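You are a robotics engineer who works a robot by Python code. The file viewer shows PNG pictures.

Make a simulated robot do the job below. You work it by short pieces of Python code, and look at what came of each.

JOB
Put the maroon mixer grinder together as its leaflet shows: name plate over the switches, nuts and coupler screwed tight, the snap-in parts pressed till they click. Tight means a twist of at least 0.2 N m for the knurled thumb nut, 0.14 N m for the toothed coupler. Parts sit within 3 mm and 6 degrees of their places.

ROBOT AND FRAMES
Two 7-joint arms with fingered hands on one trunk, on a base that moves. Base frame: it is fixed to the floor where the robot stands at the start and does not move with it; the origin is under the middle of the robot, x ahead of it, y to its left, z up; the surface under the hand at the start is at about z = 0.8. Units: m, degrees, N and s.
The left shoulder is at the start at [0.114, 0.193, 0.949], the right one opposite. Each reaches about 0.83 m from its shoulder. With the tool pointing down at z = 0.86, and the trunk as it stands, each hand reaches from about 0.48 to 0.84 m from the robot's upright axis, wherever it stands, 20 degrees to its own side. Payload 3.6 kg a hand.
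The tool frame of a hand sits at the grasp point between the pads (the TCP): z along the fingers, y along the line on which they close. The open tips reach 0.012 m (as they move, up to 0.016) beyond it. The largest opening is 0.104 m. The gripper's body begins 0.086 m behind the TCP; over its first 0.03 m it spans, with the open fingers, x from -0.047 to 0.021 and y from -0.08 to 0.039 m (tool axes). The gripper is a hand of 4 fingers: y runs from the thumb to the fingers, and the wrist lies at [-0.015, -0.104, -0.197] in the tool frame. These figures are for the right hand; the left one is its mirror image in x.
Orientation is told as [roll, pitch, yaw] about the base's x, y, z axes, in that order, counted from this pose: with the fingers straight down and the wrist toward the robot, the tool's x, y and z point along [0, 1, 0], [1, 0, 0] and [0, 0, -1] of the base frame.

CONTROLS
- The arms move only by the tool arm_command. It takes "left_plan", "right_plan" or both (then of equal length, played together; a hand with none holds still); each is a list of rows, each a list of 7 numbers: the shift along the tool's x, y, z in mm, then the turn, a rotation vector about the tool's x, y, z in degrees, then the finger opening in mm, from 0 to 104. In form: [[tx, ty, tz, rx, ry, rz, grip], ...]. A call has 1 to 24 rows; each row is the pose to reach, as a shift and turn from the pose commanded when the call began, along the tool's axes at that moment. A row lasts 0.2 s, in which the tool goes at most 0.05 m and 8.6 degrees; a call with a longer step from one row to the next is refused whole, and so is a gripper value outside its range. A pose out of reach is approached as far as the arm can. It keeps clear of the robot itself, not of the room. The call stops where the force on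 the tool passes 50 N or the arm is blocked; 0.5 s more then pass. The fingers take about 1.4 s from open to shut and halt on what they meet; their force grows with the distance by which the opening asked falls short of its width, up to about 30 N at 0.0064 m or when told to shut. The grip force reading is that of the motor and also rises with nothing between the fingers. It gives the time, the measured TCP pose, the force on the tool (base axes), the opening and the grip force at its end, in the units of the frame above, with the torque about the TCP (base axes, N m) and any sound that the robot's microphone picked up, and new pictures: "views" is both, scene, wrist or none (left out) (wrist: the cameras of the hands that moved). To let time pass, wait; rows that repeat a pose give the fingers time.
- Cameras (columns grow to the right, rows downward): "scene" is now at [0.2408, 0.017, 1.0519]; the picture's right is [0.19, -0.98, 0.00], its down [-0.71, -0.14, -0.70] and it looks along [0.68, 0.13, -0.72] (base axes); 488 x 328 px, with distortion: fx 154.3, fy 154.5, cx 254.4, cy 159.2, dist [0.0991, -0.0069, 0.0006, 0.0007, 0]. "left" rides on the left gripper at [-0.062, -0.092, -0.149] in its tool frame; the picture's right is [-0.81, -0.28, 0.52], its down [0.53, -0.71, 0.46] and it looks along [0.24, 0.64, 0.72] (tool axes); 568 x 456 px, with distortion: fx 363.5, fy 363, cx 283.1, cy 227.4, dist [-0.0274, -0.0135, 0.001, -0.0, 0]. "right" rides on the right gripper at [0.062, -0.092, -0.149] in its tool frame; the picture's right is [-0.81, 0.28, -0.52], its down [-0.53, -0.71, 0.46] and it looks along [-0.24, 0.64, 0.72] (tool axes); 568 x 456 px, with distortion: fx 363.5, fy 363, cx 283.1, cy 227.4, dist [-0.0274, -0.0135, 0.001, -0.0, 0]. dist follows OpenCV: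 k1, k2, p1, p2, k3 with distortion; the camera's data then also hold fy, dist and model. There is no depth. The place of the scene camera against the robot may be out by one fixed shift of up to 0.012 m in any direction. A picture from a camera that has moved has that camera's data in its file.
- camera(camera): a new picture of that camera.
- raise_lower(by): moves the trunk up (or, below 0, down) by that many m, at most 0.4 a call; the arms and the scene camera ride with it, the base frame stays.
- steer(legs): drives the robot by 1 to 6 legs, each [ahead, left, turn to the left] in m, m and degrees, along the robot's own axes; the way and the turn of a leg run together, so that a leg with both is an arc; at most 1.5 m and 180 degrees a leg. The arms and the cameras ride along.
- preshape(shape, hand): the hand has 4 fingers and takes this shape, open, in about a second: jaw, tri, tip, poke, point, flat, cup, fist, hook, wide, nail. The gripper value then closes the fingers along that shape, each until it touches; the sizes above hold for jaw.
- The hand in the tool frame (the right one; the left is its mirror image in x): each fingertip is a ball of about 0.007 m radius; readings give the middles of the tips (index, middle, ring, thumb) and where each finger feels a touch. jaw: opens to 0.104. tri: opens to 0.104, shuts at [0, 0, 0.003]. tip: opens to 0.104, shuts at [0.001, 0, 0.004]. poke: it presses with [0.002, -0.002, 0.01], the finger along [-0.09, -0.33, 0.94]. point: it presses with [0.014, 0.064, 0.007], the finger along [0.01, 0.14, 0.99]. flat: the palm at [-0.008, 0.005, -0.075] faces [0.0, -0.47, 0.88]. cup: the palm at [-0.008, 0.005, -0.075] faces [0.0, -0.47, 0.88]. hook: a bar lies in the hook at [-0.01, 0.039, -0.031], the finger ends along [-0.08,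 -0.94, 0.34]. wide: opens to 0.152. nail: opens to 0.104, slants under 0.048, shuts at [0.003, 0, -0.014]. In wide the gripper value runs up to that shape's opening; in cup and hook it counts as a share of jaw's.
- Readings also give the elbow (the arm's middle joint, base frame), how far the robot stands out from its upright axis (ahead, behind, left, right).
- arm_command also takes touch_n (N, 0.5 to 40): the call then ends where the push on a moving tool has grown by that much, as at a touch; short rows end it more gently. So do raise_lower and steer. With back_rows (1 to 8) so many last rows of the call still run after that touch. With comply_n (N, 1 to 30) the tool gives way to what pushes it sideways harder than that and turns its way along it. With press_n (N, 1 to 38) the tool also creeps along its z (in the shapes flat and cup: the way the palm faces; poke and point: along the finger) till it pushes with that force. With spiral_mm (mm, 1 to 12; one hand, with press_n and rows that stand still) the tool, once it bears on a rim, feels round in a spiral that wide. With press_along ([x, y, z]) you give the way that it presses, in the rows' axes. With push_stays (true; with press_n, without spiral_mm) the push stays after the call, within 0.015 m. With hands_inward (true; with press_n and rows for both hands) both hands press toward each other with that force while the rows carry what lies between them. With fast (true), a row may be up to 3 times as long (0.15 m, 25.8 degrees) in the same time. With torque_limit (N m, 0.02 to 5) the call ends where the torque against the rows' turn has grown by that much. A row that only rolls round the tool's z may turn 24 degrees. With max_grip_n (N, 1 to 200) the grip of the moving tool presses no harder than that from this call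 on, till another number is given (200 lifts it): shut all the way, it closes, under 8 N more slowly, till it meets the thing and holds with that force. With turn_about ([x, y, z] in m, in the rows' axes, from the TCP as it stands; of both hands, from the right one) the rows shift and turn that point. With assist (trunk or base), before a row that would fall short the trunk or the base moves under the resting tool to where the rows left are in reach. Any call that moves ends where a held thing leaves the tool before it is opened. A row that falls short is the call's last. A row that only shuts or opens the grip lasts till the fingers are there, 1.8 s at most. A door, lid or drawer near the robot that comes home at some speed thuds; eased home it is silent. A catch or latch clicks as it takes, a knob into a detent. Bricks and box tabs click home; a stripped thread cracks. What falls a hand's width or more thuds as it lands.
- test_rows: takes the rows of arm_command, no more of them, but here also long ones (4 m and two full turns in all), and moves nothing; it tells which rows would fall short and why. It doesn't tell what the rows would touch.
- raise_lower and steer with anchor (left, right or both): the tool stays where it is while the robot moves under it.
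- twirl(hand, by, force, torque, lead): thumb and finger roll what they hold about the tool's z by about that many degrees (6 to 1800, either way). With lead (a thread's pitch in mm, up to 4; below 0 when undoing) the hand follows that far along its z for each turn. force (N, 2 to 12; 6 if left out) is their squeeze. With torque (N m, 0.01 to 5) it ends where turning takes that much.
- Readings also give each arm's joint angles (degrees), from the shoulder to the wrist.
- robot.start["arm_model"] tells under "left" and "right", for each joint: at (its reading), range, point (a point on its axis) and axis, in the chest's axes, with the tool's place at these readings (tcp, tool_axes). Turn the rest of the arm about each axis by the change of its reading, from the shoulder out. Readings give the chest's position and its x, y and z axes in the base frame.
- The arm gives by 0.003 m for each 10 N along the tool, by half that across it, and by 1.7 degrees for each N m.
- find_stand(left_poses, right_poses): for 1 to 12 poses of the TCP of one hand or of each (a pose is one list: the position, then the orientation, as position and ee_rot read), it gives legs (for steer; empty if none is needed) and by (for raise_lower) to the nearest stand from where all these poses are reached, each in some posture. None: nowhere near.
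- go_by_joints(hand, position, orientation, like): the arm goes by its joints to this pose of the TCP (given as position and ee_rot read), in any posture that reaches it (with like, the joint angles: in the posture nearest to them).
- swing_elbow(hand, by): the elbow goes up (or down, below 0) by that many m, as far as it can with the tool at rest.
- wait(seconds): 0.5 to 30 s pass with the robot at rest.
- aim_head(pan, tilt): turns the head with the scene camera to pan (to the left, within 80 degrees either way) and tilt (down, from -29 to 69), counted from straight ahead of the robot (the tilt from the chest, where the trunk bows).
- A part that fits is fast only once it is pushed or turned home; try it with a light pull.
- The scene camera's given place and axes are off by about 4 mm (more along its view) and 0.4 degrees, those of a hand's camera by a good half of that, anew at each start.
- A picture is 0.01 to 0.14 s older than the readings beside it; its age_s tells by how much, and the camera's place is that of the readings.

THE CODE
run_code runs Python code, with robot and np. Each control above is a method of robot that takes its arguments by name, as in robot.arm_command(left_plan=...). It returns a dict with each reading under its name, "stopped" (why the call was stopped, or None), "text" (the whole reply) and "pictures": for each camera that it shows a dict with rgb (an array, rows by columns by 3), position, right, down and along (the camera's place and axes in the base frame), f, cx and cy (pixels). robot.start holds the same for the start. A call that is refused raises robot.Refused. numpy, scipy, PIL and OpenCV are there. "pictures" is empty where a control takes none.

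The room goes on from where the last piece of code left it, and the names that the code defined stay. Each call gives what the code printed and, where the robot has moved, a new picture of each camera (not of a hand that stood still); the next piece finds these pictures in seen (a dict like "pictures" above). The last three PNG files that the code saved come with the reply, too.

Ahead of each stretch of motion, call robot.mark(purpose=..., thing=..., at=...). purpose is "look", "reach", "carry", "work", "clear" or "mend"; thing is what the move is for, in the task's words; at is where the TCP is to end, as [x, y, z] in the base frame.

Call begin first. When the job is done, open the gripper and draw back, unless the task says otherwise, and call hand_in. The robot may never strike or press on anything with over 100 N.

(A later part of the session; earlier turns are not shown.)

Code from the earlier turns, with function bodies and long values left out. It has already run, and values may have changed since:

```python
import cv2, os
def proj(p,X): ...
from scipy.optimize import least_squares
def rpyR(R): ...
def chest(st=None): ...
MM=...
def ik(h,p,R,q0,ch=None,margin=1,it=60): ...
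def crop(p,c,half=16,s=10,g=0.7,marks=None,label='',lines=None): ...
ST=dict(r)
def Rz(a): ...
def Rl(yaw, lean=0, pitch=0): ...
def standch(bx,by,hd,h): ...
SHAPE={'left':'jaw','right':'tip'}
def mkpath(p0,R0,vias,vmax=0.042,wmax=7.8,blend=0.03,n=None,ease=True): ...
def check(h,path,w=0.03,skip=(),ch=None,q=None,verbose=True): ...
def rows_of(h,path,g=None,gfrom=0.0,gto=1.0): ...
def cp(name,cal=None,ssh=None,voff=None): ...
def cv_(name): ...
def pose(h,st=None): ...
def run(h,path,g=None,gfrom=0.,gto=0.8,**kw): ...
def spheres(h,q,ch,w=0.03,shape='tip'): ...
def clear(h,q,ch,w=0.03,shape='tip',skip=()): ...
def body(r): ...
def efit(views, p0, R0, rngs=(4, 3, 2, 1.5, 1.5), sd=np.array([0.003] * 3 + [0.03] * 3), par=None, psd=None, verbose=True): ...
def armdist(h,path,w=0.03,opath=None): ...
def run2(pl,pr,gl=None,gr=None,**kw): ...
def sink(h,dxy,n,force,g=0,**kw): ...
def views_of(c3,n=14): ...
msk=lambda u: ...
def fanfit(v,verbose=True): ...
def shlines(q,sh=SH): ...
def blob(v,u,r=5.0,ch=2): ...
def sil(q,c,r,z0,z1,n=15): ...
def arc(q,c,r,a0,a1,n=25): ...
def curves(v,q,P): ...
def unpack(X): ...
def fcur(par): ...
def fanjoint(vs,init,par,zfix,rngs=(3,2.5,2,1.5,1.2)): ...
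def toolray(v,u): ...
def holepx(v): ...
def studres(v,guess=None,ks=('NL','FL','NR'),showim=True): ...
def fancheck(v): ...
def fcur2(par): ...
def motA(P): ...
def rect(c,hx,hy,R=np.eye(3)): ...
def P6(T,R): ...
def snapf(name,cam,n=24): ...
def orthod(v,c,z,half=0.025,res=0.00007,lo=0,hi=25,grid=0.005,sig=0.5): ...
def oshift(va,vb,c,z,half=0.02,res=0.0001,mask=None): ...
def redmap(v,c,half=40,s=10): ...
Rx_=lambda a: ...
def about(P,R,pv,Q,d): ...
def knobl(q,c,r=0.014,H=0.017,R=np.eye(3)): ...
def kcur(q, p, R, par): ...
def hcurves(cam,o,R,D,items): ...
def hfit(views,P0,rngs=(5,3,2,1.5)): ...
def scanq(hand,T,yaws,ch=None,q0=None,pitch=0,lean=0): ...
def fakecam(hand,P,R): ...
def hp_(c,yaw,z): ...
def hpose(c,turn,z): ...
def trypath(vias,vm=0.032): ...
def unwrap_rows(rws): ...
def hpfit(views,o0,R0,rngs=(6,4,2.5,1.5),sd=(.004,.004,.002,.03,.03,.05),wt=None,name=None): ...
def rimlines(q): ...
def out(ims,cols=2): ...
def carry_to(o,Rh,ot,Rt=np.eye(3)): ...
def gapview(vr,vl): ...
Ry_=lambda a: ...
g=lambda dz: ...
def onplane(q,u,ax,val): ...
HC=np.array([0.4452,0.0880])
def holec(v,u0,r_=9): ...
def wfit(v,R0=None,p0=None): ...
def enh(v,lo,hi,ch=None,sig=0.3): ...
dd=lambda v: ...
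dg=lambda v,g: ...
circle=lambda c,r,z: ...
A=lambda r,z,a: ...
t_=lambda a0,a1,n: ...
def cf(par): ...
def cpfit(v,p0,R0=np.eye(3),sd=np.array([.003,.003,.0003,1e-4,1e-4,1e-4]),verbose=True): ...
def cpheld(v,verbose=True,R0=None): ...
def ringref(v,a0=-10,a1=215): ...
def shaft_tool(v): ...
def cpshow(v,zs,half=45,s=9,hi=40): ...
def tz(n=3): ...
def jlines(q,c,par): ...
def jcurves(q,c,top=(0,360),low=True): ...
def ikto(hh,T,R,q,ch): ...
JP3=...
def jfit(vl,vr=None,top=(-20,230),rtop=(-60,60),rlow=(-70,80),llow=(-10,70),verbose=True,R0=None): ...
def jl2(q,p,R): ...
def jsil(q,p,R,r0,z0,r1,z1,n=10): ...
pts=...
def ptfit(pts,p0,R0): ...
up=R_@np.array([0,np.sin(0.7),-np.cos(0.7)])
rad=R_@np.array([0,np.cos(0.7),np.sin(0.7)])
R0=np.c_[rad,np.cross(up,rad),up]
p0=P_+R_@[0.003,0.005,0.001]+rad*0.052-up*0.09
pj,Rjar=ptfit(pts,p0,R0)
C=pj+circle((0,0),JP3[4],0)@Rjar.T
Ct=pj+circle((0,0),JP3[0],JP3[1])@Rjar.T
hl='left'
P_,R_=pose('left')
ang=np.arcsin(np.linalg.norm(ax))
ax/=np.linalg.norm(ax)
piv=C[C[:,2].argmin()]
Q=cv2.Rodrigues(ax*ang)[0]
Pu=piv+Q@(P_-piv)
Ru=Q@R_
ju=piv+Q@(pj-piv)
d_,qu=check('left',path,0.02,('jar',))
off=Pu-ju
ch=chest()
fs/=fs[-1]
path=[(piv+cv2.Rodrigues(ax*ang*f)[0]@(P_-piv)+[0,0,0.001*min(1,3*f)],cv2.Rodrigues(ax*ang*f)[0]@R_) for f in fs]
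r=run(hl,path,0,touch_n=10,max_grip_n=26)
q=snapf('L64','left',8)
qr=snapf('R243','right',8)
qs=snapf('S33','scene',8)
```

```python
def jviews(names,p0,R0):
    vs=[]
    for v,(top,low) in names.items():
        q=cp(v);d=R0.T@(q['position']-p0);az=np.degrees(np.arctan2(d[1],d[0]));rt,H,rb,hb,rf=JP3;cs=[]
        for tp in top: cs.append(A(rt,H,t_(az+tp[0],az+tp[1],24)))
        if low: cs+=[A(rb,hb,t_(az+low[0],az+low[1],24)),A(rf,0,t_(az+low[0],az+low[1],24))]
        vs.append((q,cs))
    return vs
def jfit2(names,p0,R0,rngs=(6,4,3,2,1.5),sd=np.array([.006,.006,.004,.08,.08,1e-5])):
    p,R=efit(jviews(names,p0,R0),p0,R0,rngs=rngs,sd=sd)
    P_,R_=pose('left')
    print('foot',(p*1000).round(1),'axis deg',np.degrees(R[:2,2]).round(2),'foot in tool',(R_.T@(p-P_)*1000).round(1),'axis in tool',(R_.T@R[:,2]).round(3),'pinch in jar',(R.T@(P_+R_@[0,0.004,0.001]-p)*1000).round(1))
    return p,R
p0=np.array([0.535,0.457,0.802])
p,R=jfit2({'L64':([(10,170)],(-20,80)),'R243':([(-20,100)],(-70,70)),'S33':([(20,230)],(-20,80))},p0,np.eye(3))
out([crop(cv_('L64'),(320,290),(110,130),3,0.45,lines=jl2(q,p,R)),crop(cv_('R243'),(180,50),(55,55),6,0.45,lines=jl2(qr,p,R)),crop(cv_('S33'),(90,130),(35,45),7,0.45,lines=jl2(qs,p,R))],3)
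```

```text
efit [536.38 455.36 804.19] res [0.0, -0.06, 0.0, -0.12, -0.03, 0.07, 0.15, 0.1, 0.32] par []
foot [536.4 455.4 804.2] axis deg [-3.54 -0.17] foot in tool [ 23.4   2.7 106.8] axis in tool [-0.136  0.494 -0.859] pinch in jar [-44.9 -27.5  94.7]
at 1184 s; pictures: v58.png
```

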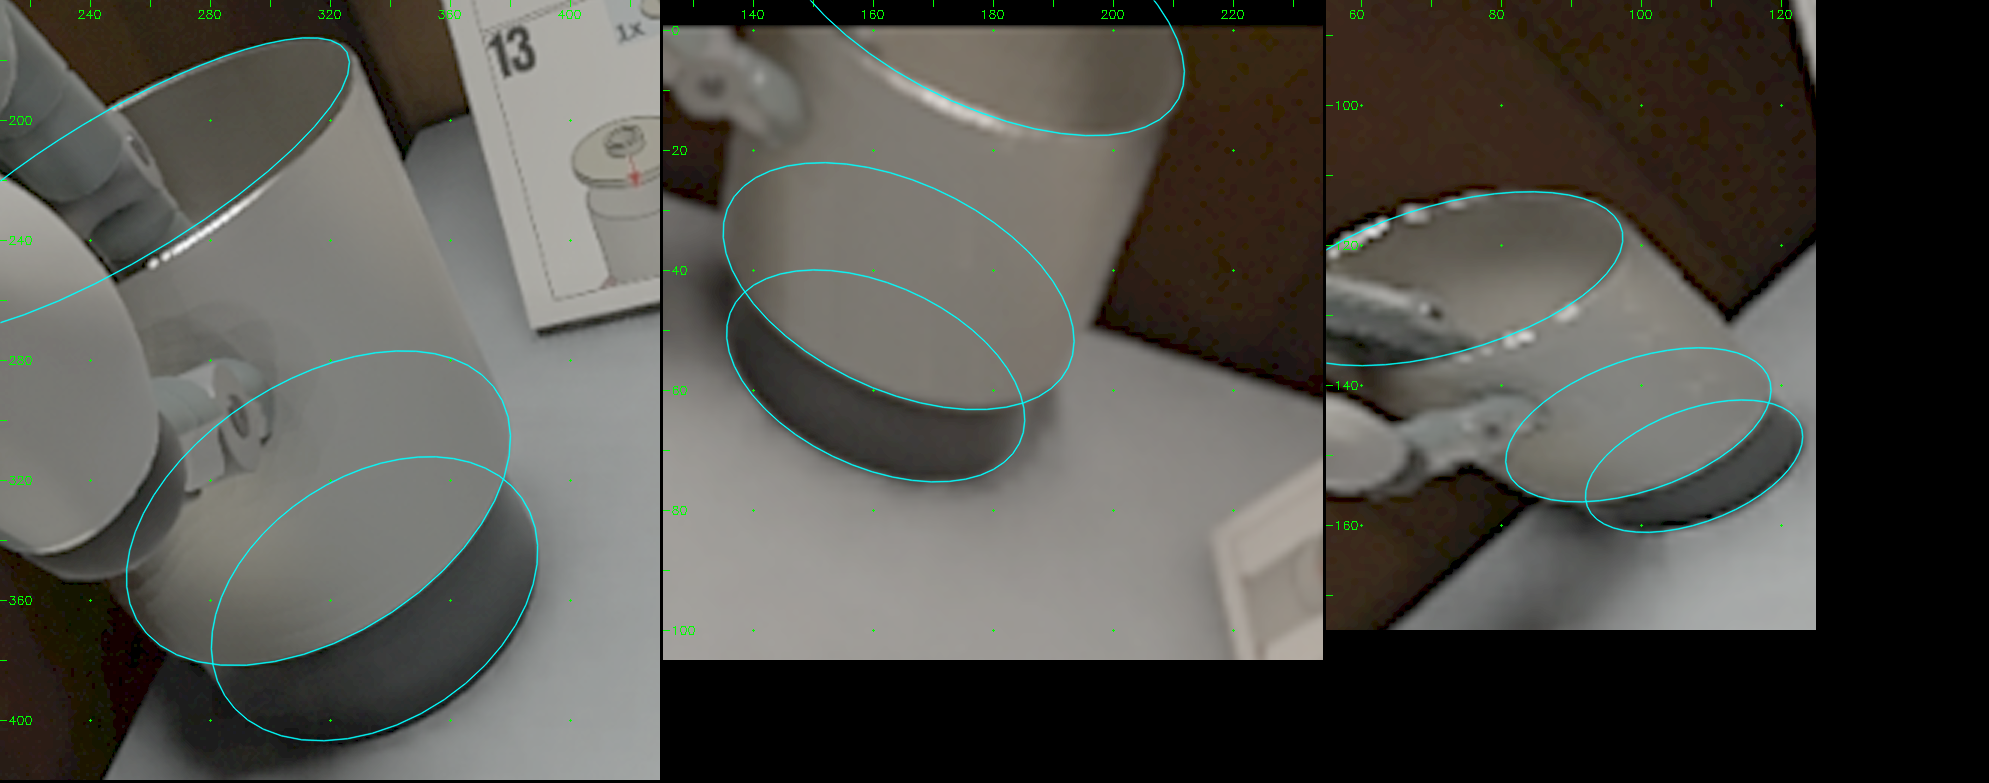

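```python
P_,R_=pose('left');pj,Rjar=p.copy(),R.copy()
ax=np.cross(Rjar[:,2],[0,0,1.]);ang=np.arcsin(np.linalg.norm(ax));ax/=np.linalg.norm(ax);Q=cv2.Rodrigues(ax*ang*0.5)[0]
Ru=Q@R_;off=Q@(P_-pj);q0=np.array(ST['left_joint angles'],float)
c0,C0=chest()
def chs(dx,dy,dh):
    a,Aa=standch(0,0,0,0.2);b,Bb=standch(dx,dy,0,0.2+dh);return c0+b-a,Bb@Aa.T@C0
def follow(hh,path,q,ch):
    w=0;qs=[]
    for p_,R in path:
        q,ep,er=ik(hh,p_,R,q,ch,margin=0);w=max(w,ep,er);qs.append(q)
    return np.array(qs),w
for dx,dh in ((0,0),(-0.1,0),(-0.16,0),(0,0.14),(-0.08,0.14)):
    ch=chs(dx,0,dh)
    qs,w=follow('left',[(P_,R_)]*2,q0,chs(dx/2,0,dh/2));qs,w0=follow('left',[(P_+[dx/2,0,dh],R_)]*2,qs[-1],ch);qa=qs[-1]
    for dy in (-15,-30,-45,-60):
        Z=Rz(dy);T_=np.r_[HC,0.951]+Z@off;R=Z@Ru
        path=mkpath(P_+[dx/2,0,dh],R_,[(P_+[dx/2,-0.06,0.2],Rz(dy*0.3)@Ru),(T_+[0,0.03,0.055],R),(T_,R)])
        qs,w=follow('left',path,qa,ch)
        print(dx,dh,dy,'err %.0f'%w,qs[-1].round(),'maxq4',qs[:,3].max().round(),'q6',qs[:,5].min().round(),qs[:,5].max().round(),'step',np.abs(np.diff(qs,axis=0)).max().round())
```

```text
0 0 -15 err 60 [ 159.   71. -110.  144.   62.  -73.   86.] maxq4 144.0 q6 -74.0 -21.0 step 15.0
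0 0 -30 err 43 [ 149.  100. -108.  144.   70.  -41.   44.] maxq4 144.0 q6 -47.0 -21.0 step 16.0
0 0 -45 err 16 [ 97. 108. -68. 144.  84. -17.  22.] maxq4 144.0 q6 -20.0 -15.0 step 18.0
0 0 -60 err 0 [ 41. 131. -36. 138.  62.  26.  44.] maxq4 138.0 q6 -19.0 39.0 step 23.0
-0.1 0 -15 err 11 [ 139.   67. -106.  144.   28.  -75.   98.] maxq4 144.0 q6 -75.0 -22.0 step 20.0
-0.1 0 -30 err 0 [ 134.   83. -102.  143.   30.  -50.   81.] maxq4 143.0 q6 -50.0 -22.0 step 22.0
-0.1 0 -45 err 0 [130.  89. -98. 134.  58. -27.  45.] maxq4 134.0 q6 -36.0 -21.0 step 23.0
-0.1 0 -60 err 0 [127.  88. -95. 120. 117. -25. -19.] maxq4 120.0 q6 -36.0 -19.0 step 24.0
-0.16 0 -15 err 0 [ 152.   59. -125.  135.   24.  -67.  108.] maxq4 135.0 q6 -67.0 -23.0 step 26.0
-0.16 0 -30 err 0 [ 151.   72. -123.  131.   27.  -42.   88.] maxq4 131.0 q6 -42.0 -22.0 step 30.0
-0.16 0 -45 err 0 [ 151.   77. -123.  121.   57.  -20.   49.] maxq4 121.0 q6 -36.0 -20.0 step 31.0
-0.16 0 -60 err 0 [ 146.   76. -119.  107.  135.  -21.  -34.] maxq4 107.0 q6 -33.0 -18.0 step 33.0
0 0.14 -15 err 46 [  94.   67. -117.  144.  -25.  -80.  116.] maxq4 144.0 q6 -80.0 -23.0 step 16.0
0 0.14 -30 err 17 [ 112.   85. -129.  144.  -27.  -46.  112.] maxq4 144.0 q6 -46.0 -21.0 step 17.0
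0 0.14 -45 err 0 [ 131.   96. -141.  138.  -18.  -18.   97.] maxq4 139.0 q6 -20.0 -11.0 step 21.0
0 0.14 -60 err 0 [ 55.  94. -63. 126.  23.   8.  57.] maxq4 126.0 q6 -18.0 14.0 step 24.0
-0.08 0.14 -15 err 0 [ 127.   54. -140.  137.   -7.  -77.  128.] maxq4 140.0 q6 -77.0 -24.0 step 21.0
-0.08 0.14 -30 err 0 [ 130.   70. -141.  134.  -18.  -48.  119.] maxq4 136.0 q6 -48.0 -21.0 step 24.0
-0.08 0.14 -45 err 0 [ 115.   81. -121.  125.  -20.  -17.  109.] maxq4 126.0 q6 -20.0 -12.0 step 30.0
-0.08 0.14 -60 err 0 [ 96.  81. -97. 112. 164. -10. -81.] maxq4 112.0 q6 -19.0 -7.0 step 43.0
at 1184 s; pictures: none, as the robot has not moved
```

```python
robot.mark(purpose='carry',thing='jar',at=(np.r_[HC,0.951]+Rz(-25)@off).tolist())
path=mkpath(P_,R_,[(P_+[0,-0.002,0.012],R_),(P_+[0,-0.025,0.06],Ru)],vmax=0.014,blend=0.01)
print(len(path))
r=run(hl,path+[path[-1]]*2,0,max_grip_n=28)
print(r['left_fingertips'],r.get('left_mean force'))
q=snapf('L65','left',8);qr=snapf('R244','right',8);qs=snapf('S34','scene',8)
P1,R1=pose('left');M=R1@R_.T;p0=P1+M@(pj-P_);R0=M@Rjar
p,R=jfit2({'L65':([(10,170)],(-20,80)),'R244':([],(-70,70)),'S34':([(20,230)],(-20,80))},p0,R0)
out([crop(cv_('L65'),(320,290),(110,130),3,0.45,lines=jl2(q,p,R)),crop(cv_('R244'),(180,50),(55,55),6,0.45,lines=jl2(qr,p,R)),crop(cv_('S34'),proj(qs,(p+[0,0,0.06])[None])[0],(45,45),7,0.45,lines=jl2(qs,p,R))],3)
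```

```text
7
t 1185.8 left [0.4808, 0.4014, 0.9506] [-9.4, -31.2, 24.7] F [-0.1, 0.5, -2.9] T [-0.1, 0.14, 0.03] w 0.0081 gf 28.2 q [125, 106, -109, 116, 14, -28, 85] el [0.01 0.39 1.13]
  >> left_touch: [[-0.0057, 0.0061, 0.0012], [0.0116, 0.0031, 0.0007], [0.0293, 0.0092, -0.0034], [0.0, 0.0007, 0.0005]]
   est [0.4818 0.4012 0.9536] [ -9.68 -31.23  24.7 ]
[[-0.0054, 0.0095, 0.0028], [0.01, 0.0079, 0.002], [0.0267, 0.0123, -0.0002], [-0.0027, -0.0027, -0.0004]] [0.24, -0.25, -2.55]
efit [532.63 429.14 858.09] res [0.08, -0.47, 0.0, 0.5, 0.0, -0.54, 0.46, 0.58] par []
foot [532.6 429.1 858.1] axis deg [-1.29  0.16] foot in tool [ 22.8   0.1 109.3] axis in tool [-0.134  0.502 -0.855] pinch in jar [-45.  -26.6  97.6]
at 1186 s; pictures: scene, left, v59.png
```

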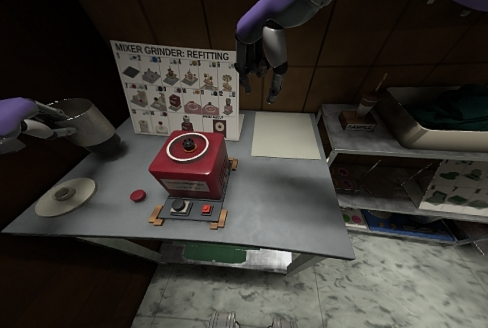

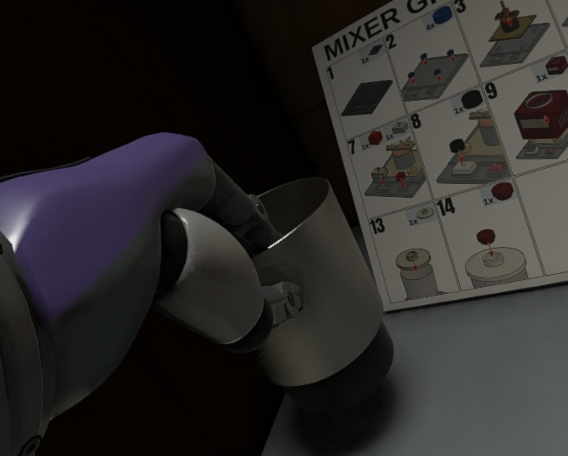

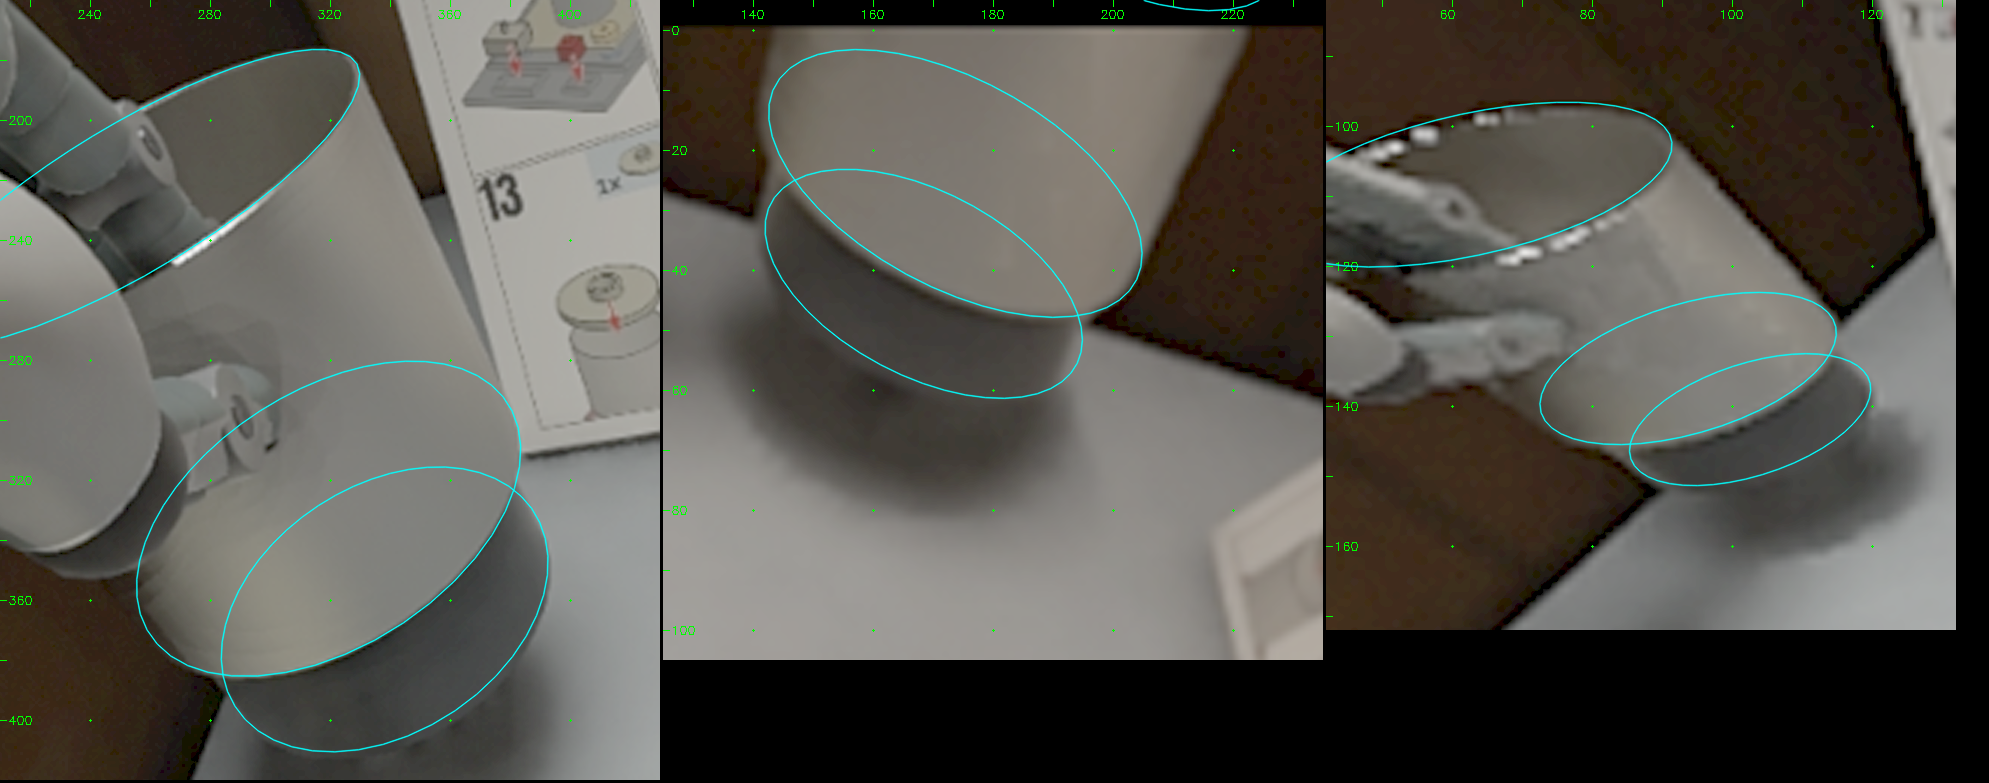

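```python
JF=R1.T@(p-P1);JR=R1.T@R   # jar in the left tool
r=robot.steer(legs=[[-0.15,0,0]]);body(r)
print(r['left_fingertips'])
P_,R_=pose('left');pj=P_+R_@JF;Rjar=R_@JR
ax=np.cross(Rjar[:,2],[0,0,1.]);ang=np.arcsin(np.linalg.norm(ax));ax/=np.linalg.norm(ax);Q=cv2.Rodrigues(ax*ang)[0]
Z=Rz(-27);Rp=Z@Q@R_;Tp=np.r_[HC,0.951]-Rp@JF
print(pj,Tp,rpyR(Rp))
Ra=Rz(-8)@Q@R_
n=18
pl=mkpath(P_,R_,[(np.array([pj[0]+0.03,0.35,0.985])-Ra@JF,Ra),(Tp+[0,0.07,0.055],Rz(-24)@Q@R_),(Tp+[0,0,0.04],Rp)],n=n,blend=0.04)
ch=chest()
for Tr,yw in (((0.46,-0.085,1.07),50),((0.44,-0.075,1.07),45),((0.43,-0.07,1.08),40)):
    qq,ep,er=ikto('right',np.array(Tr),Rl(yw),np.array(ST['right_joint angles'],float),ch);fc=fakecam('right',np.array(Tr),Rl(yw))
    print(Tr,yw,round(ep),round(er),qq.round(),proj(fc,np.array([np.r_[HC,0.963],np.r_[HC,1.075],np.r_[HC,1.10]])).round().tolist(),fc['position'].round(3))
for p_,R in pl: print((p_+R@JF).round(3),end='')
check('left',pl,0.02,('jar',))
print(robot.test_rows(left_plan=rows_of('left',pl,0))['text'][:300])
```

```text
t 1187.8 left [0.3318, 0.4021, 0.9507] [-9.7, -31.2, 24.8] F [-0.6, 0.1, -2.8] T [-0.12, 0.11, 0.01] w 0.0042 gf 27.8 q [125, 106, -109, 116, 14, -28, 85] el [-0.14  0.39  1.13]
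t 1187.8 right [0.3165, -0.0854, 1.0997] [-0.1, -0.2, 55.9] F [0.2, 0.4, 0.0] T [-0.03, -0.01, 0.02] w 0.0404 gf 0.1 q [132, 33, -76, 108, -88, 72, -157] el [ 0.19 -0.44  1.21]
  >> left_touch: [[-0.0043, 0.0072, 0.0028], [0.0119, 0.0012, -0.0004], [0.0273, 0.0014, -0.0031], [-0.0035, 0.0026, 0.0022]]
[-0.1565, -0.1076, -0.1] [-0.0983, -0.1086, 1.1528] [0.529, 0.265, 0.583, 0.403] [-0.376, 0.16]
[[-0.0025, 0.0108, 0.0038], [0.0111, 0.0046, 0.0018], [0.0268, 0.0059, -0.001], [-0.0055, -0.0002, -0.0011]]
[0.3826 0.43   0.8553] [0.389  0.0849 1.0474] [ -8.8883 -30.1004  -2.6138]
(0.46, -0.085, 1.07) 50 2 2 [ 127.   21.  -78.   76.  -92.   69. -172.] [[140.0, 145.0], [182.0, 35.0], [196.0, 0.0]] [ 0.354 -0.116  1.217]
(0.44, -0.075, 1.07) 45 0 0 [ 129.   22.  -81.   81.  -94.   68. -163.] [[149.0, 155.0], [194.0, 49.0], [209.0, 14.0]] [ 0.332 -0.096  1.217]
(0.43, -0.07, 1.08) 40 0 0 [ 131.   22.  -82.   84.  -96.   70. -154.] [[144.0, 166.0], [185.0, 65.0], [199.0, 33.0]] [ 0.321 -0.082  1.227]
[0.385 0.424 0.866][0.39  0.411 0.886][0.395 0.398 0.907][0.399 0.386 0.927][0.404 0.373 0.948][0.409 0.359 0.967][0.414 0.342 0.981][0.418 0.319 0.988][0.423 0.294 0.991][0.427 0.268 0.994][0.432 0.242 0.997][0.436 0.216 1.   ][0.44  0.19  1.002][0.443 0.165 1.003][0.445 0.14  1.001][0.445 0.115 0.997][0.445 0.097 0.993][0.445 0.088 0.991]check left 18 rows; unreach [] clear [(0.074, 'lwall', 'row6', 's15'), (0.106, 'coup', 'row17', 's4'), (0.107, 'housing', 'row17', 's4')] q [123.  72. -80. 132.  42. -58.  72.]
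every row is in reach
left fingertips at the last pose, as now bent (base frame): [[0.399, 0.081, 1.091], [0.395, 0.095, 1.088], [0.396, 0.112, 1.089], [0.386, 0.079, 1.089]]
at 1188 s; pictures: scene, right, left
```

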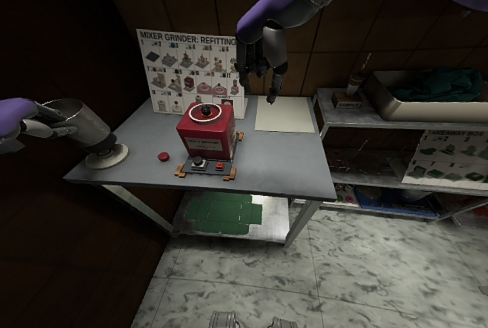

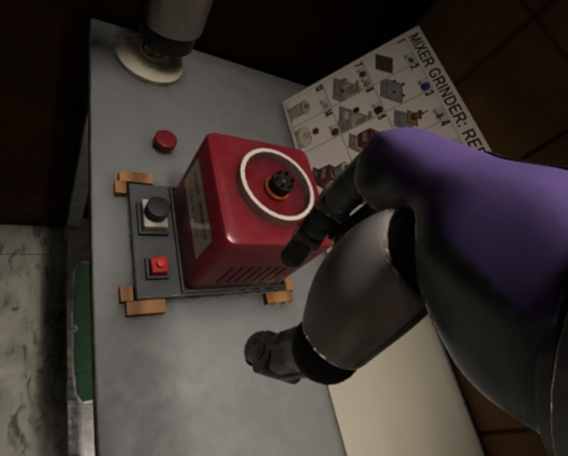

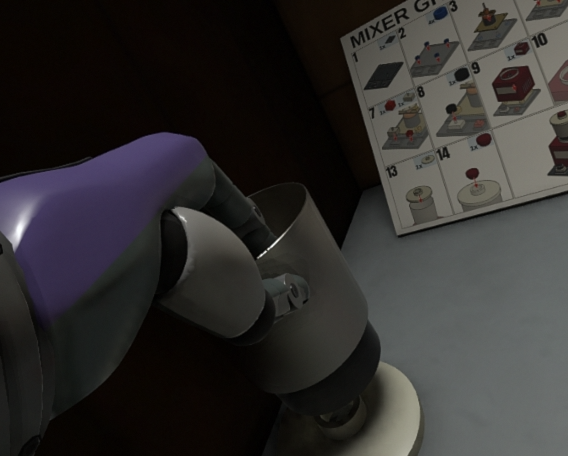

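```python
q=snapf('L66','left',8);qr=snapf('R245','right',8);qs=snapf('S35','scene',8)
P1,R1=pose('left');pin=P1+R1@[0,0.004,0.001]
Zs=Rz(15);p0=pin+Zs@(pj-pin);R0=Zs@Rjar
out([crop(cv_('L66'),(310,300),(100,130),4,0.45,lines=jl2(q,p0,R0)),crop(cv_('R245'),(170,40),(55,55),6,0.45,lines=jl2(qr,p0,R0)),crop(cv_('S35'),proj(qs,(p0+[0,0,0.06])[None])[0],(40,45),7,0.45,lines=jl2(qs,p0,R0))],3)
```

```text
at 1188 s; pictures: none, as the robot has not moved
```

```python
def j3(vl,vr,vs,p,R):
    ims=[]
    for v,hh,s in ((vl,(100,125),3),(vr,(50,62),6),(vs,(36,45),8)):
        q=cp(v);ims.append(crop(cv_(v),proj(q,(p+R[:,2]*0.055)[None])[0],hh,s,0.45,lines=jl2(q,p,R),label=v))
    out(ims,3)
j3('L66','R245','S35',p0,R0)
```

```text
at 1188 s; pictures: v61.png
```

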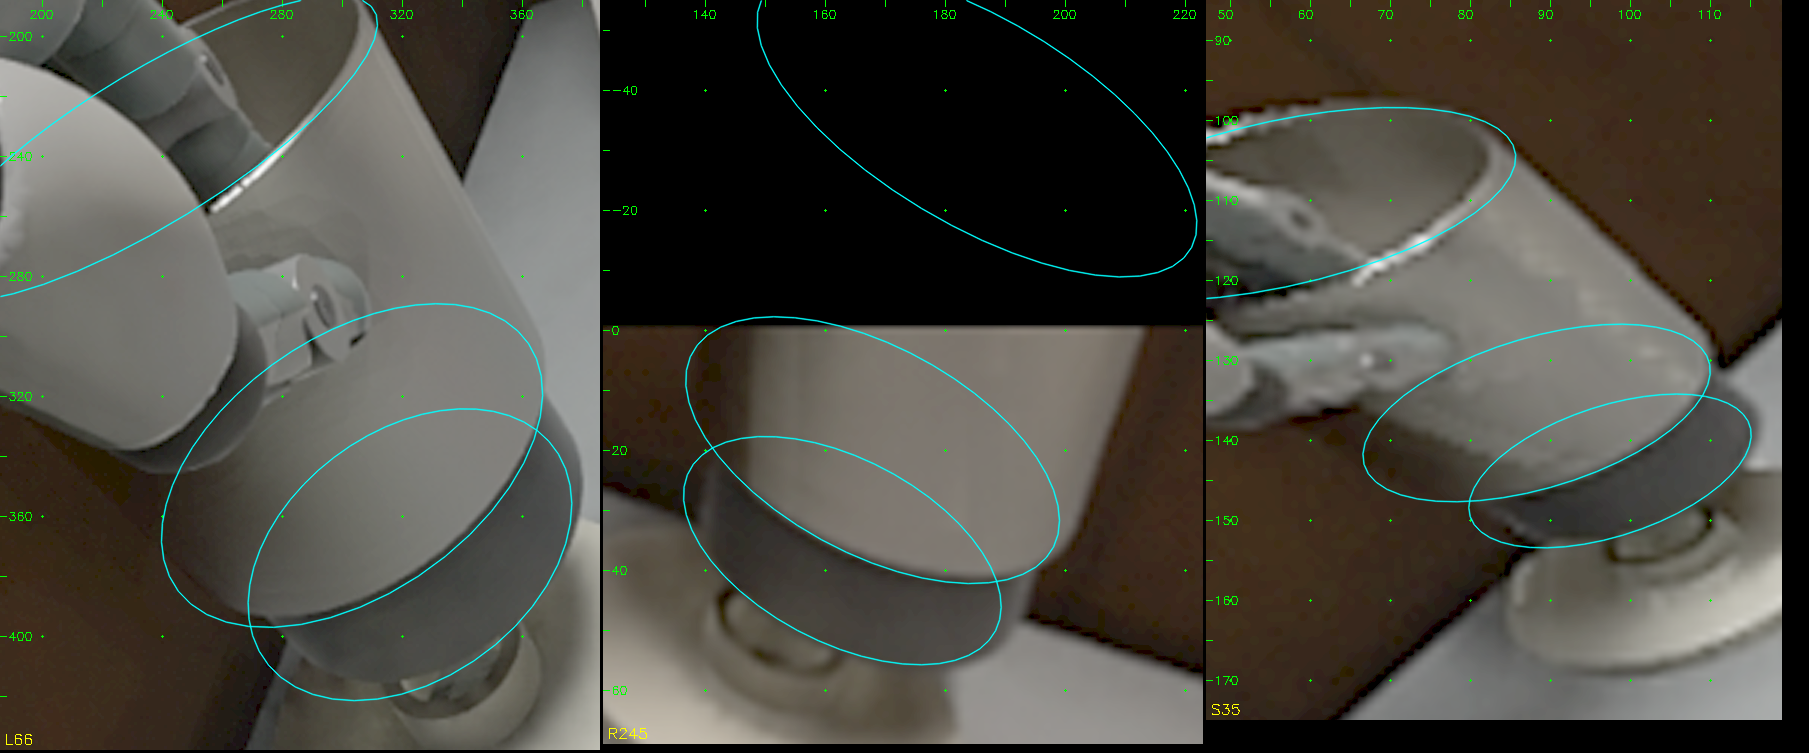

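```python
p,R=jfit2({'L66':([(20,170)],(-20,80)),'R245':([],(-60,70)),'S35':([(40,230)],(-10,80))},p0+[0.003,0,0],R0)
j3('L66','R245','S35',p,R)
```

```text
efit [377.23 437.52 857.51] res [0.04, -0.3, 0.1, 0.28, 0.77, -0.0, 0.14, 0.34] par []
foot [377.2 437.5 857.5] axis deg [-3.43  2.14] foot in tool [ 30.6   0.  105.8] axis in tool [-0.088  0.483 -0.871] pinch in jar [-45.3 -26.2  96. ]
at 1188 s; pictures: v62.png
```

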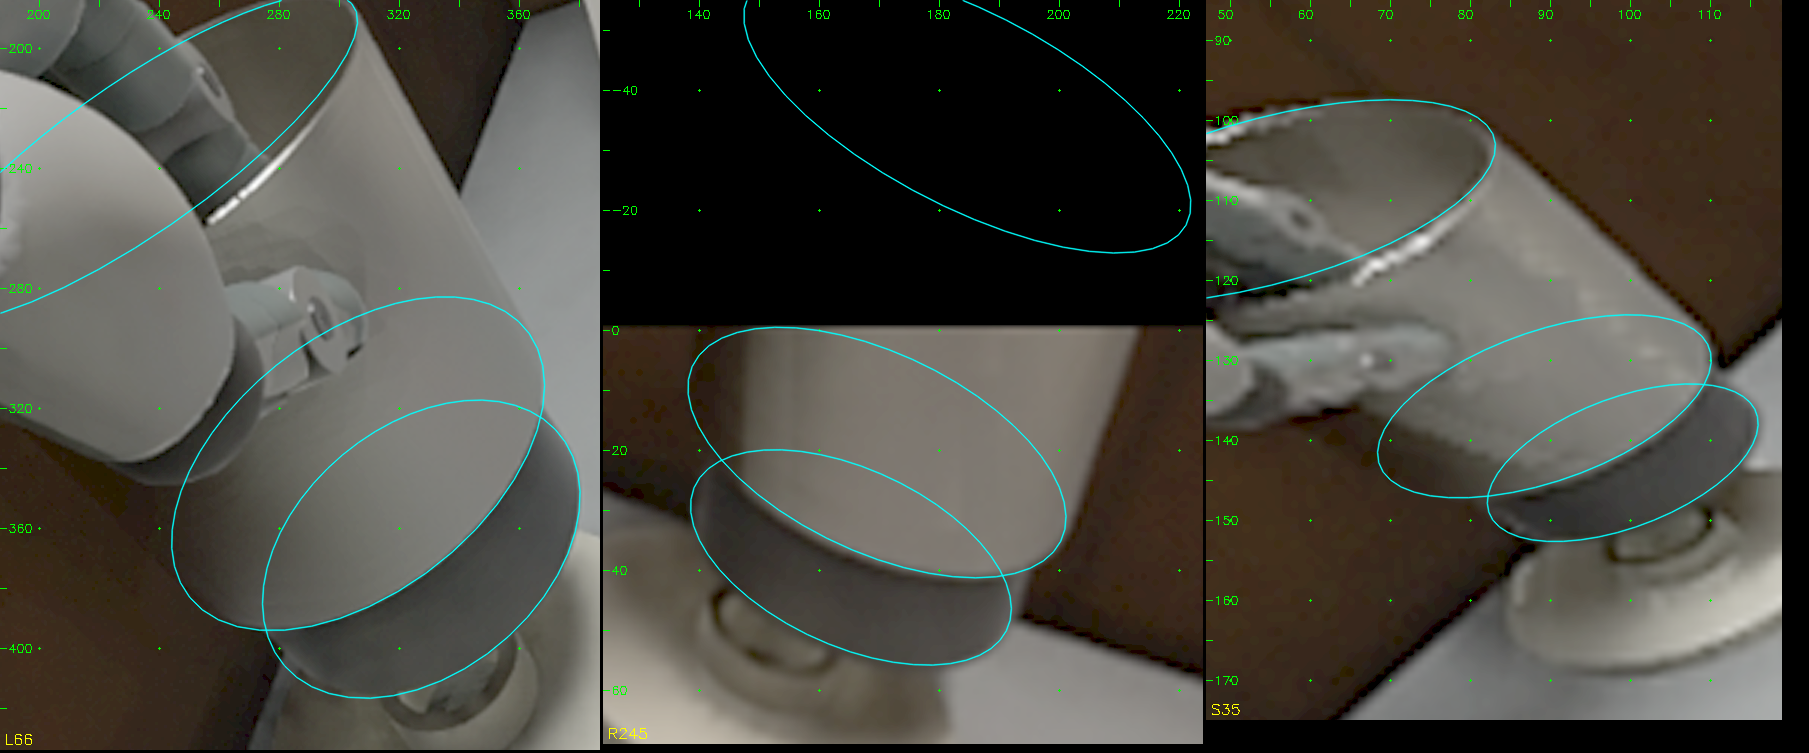

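```python
P_,R_=pose('left');JF=R_.T@(p-P_);JR=R_.T@R;pj,Rjar=p.copy(),R.copy()
def uprot(Rj_):
    ax=np.cross(Rj_[:,2],[0,0,1.]);s=np.linalg.norm(ax);return cv2.Rodrigues(ax/s*np.arcsin(s))[0]
Q=uprot(Rjar)
Rp=Rz(-32)@Q@R_;Tp=np.r_[HC,0.951]-Rp@JF;Ra=Rz(-10)@Q@R_
print(Tp,rpyR(Rp))
n=17
pl=mkpath(P_,R_,[(np.array([pj[0]+0.03,0.35,0.99])-Ra@JF,Ra),(Tp+[0,0.07,0.058],Rz(-28)@Q@R_),(Tp+[0,0,0.04],Rp)],n=n,blend=0.04)
pr=mkpath(*pose('right'),[(np.array([0.445,-0.085,1.06]),Rl(46))],n=n)
check('left',pl,0.02,('jar',));check('right',pr,0.04);print(min(armdist('left',pl,0.02,pr)))
t=robot.test_rows(left_plan=rows_of('left',pl,0),right_plan=rows_of('right',pr,40))['text'].split('\n')[0];print(t)
if t.startswith('every row'):
    robot.mark(purpose='carry',thing='jar',at=Tp.tolist())
    r=run2(pl,pr,0,40);print(r['left_fingertips'])
    q=snapf('L67','left',8);qr=snapf('R246','right',8);qs=snapf('S36','scene',8)
    P1,R1=pose('left');p0=P1+R1@JF;R0=R1@JR
    p,R=jfit2({'L67':([(20,170)],(-20,80)),'R246':([(-60,100)],(-60,70)),'S36':([(40,230)],(-10,80))},p0,R0)
    j3('L67','R246','S36',p,R)
```

```text
[0.3904 0.0768 1.0459] [ -5.7994 -28.8814  -9.1163]
check left 17 rows; unreach [] clear [(0.074, 'lwall', 'row6', 's15'), (0.105, 'coup', 'row16', 's4'), (0.106, 'housing', 'row16', 's4')] q [122.  71. -79. 130.  47. -56.  64.]
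check right 17 rows; unreach [] clear [(0.126, 'housing', 'row15', 's0'), (0.153, 'coup', 'row15', 's0'), (0.237, 'shelf', 'row16', 's25')] q [ 128.   23.  -81.   81.  -93.   67. -166.]
(np.float64(0.12), 1, 2)
every row is in reach
t 1191.7 left [0.3897, 0.0767, 1.0855] [-5.8, -28.9, -9.3] F [0.0, 0.8, -3.3] T [-0.03, 0.16, 0.04] w 0.0046 gf 28.4 q [120, 71, -77, 130, 47, -56, 64] el [0.04 0.37 1.15]
t 1191.7 right [0.4449, -0.0847, 1.0606] [0.1, 0.2, 46.0] F [0.3, 0.2, -0.2] T [0.0, 0.0, 0.03] w 0.0404 gf 0.0 q [127, 23, -80, 81, -94, 67, -166] el [ 0.21 -0.4   1.19]
  >> left_touch: [[-0.0044, 0.0063, 0.0015], [0.011, 0.0008, -0.0002], [0.0283, 0.0037, -0.0019], [-0.0015, 0.0021, 0.0023]]
[[-0.0041, 0.0095, 0.004], [0.0114, 0.006, 0.0021], [0.0262, 0.0066, 0.0], [-0.0041, -0.0021, -0.0017]]
efit [445.85  86.38 989.98] res [0.06, -0.17, 0.21, 0.0, -0.07, 0.78, -0.18, -0.09, 0.42] par []
foot [445.9  86.4 990. ] axis deg [ 0.06 -0.36] foot in tool [ 29.4   0.5 107.3] axis in tool [-0.094  0.486 -0.869] pinch in jar [-46.9 -24.4  96.9]
at 1192 s; pictures: scene, right, left, v63.png
```

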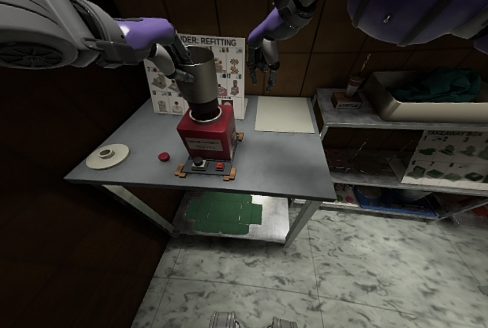

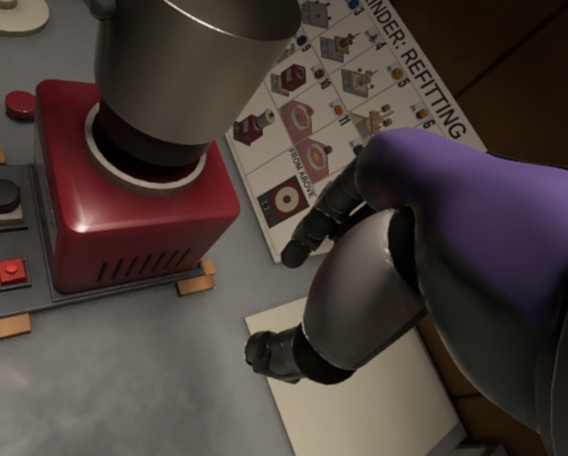

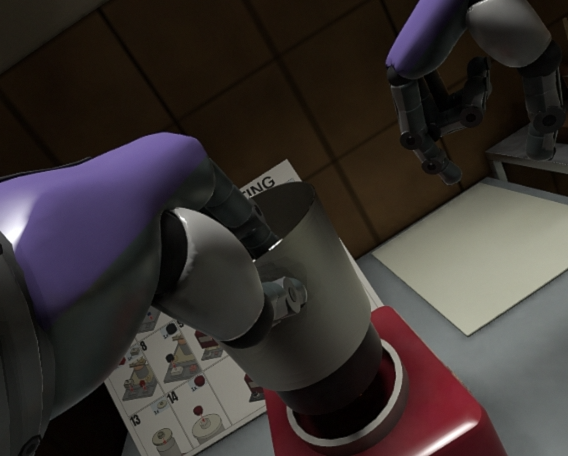

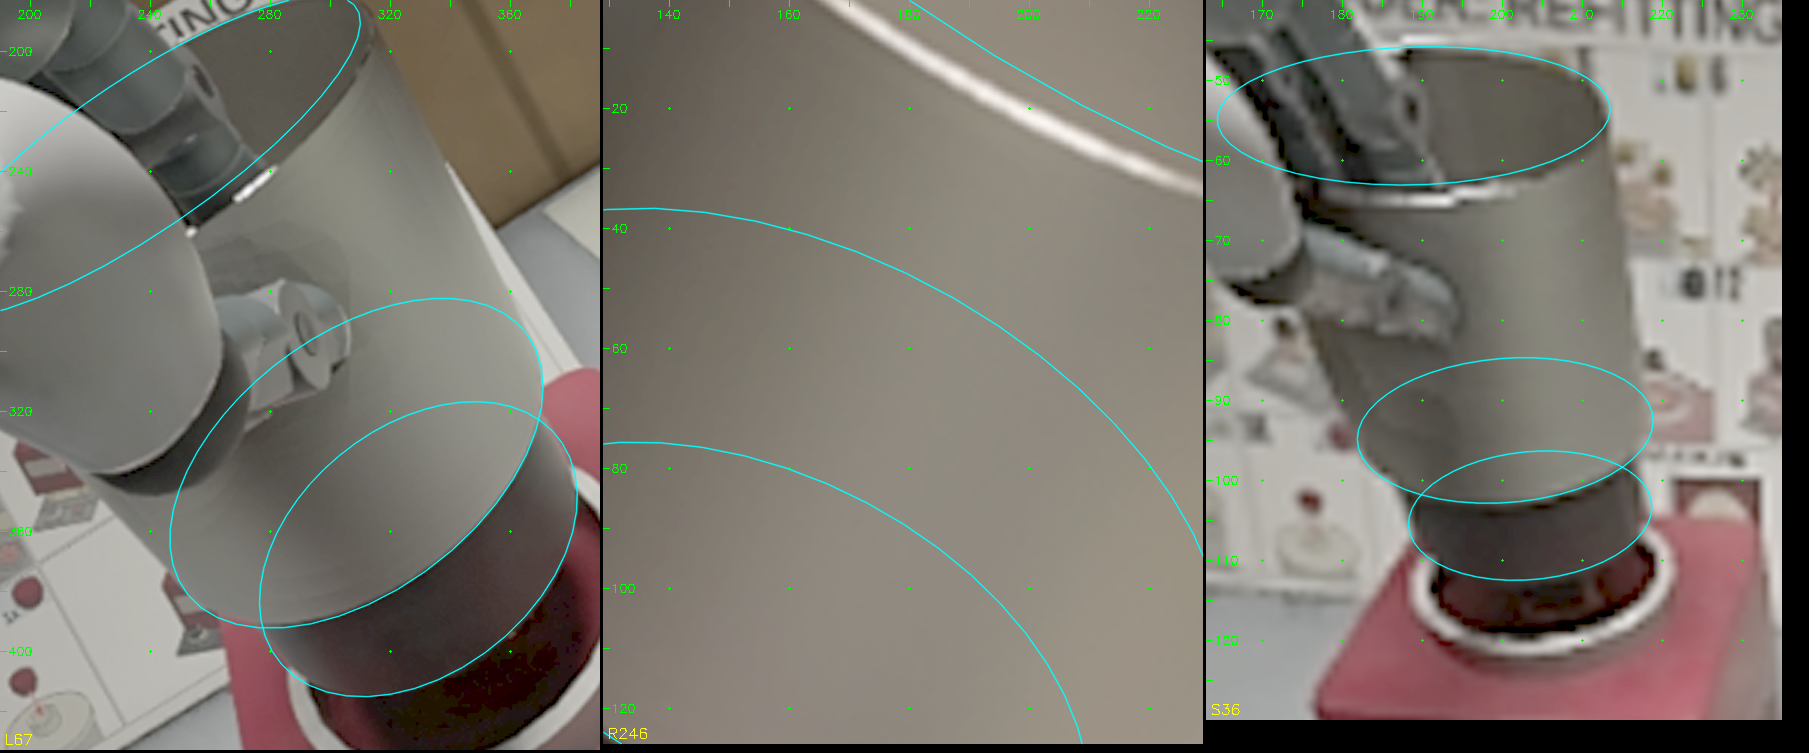

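```python
def ringcam(v,a0,a1,verbose=True):
    q=dict(cp(v));d=q['position'][:2]-HC;az=np.degrees(np.arctan2(d[1],d[0]))
    cs=[A(0.044,0,t_(az+a0,az+a1,50)),A(0.0491,0,t_(az+a0,az+a1,50))]
    p,R=efit([(q,cs)],np.r_[HC,0.963],np.eye(3),rngs=(4,3,2,1.5),sd=np.array([.003,.003,0.0015,1e-5,1e-5,1e-5]),verbose=False)
    q['position']=q['position']-(p-np.r_[HC,0.963])
    if verbose: print(v,'ring offset',((p-np.r_[HC,0.963])*1000).round(2))
    return q
def jfit3(spec,p0,R0,fitpar=False,rngs=(6,4,3,2,1.5)):
    views=[];cams={}
    for v,(ring,top,low) in spec.items():
        q=ringcam(v,*ring);cams[v]=q;d=R0.T@(q['position']-p0);az=np.degrees(np.arctan2(d[1],d[0]));D=np.hypot(d[0],d[1])
        def cf(par,az=az,top=top,low=low,D=D):
            rt,H,rb,hb,rf=par if fitpar else JP3
            cs=[A(rt,H,t_(az+tp[0],az+tp[1],24)) for tp in top]+[A(rb,hb,t_(az+low[0],az+low[1],24)),A(rf,0,t_(az+low[0],az+low[1],24))]
            return cs
        views.append((q,cf if fitpar else cf(None)))
    sd=np.array([.006,.006,.004,.08,.08,1e-5])
    if fitpar: p,R,par=efit(views,p0,R0,rngs=rngs,sd=sd,par=JP3,psd=np.array([.001,.003,.001,.002,.001]))
    else: p,R=efit(views,p0,R0,rngs=rngs,sd=sd);par=JP3
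    print('foot - ring',((p-np.r_[HC,0.963])*1000).round(2),'axis deg',np.degrees(R[:2,2]).round(2))
    ims=[]
    for v,q in cams.items():
        rt,H,rb,hb,rf=par
        L=[proj(q,p+circle((0,0),r_,z_)@R.T) for r_,z_ in((rt,H),(rb,hb),(rf,0))]+[proj(q,circle(HC,r_,0.963)) for r_ in (0.044,0.0491)]
        ims.append(crop(cv_(v),proj(q,(p+R[:,2]*0.045)[None])[0],(112,140),4,0.45,lines=L,label=v))
    out(ims,2)
    return p,R,par
spec={'L67':((-65,100),[(20,170)],(-50,75)),'R246':((-100,100),[(-10,130)],(-65,65))}
p,R,par=jfit3(spec,p+[-0.001,0,0],R,True,rngs=(8,6,4,3,2,1.5))
```

```text
L67 ring offset [ 1.03 -0.14  1.21]
R246 ring offset [ 1.65 -0.3   0.35]
efit [445.58  86.18 987.72] res [-0.02, 0.04, -0.02, 0.0, -0.01, -0.0] par [ 53.94 125.09  49.43  35.47  42.99]
foot - ring [ 0.38 -1.82 24.72] axis deg [-1.79 -0.69]
at 1192 s; pictures: v64.png
```

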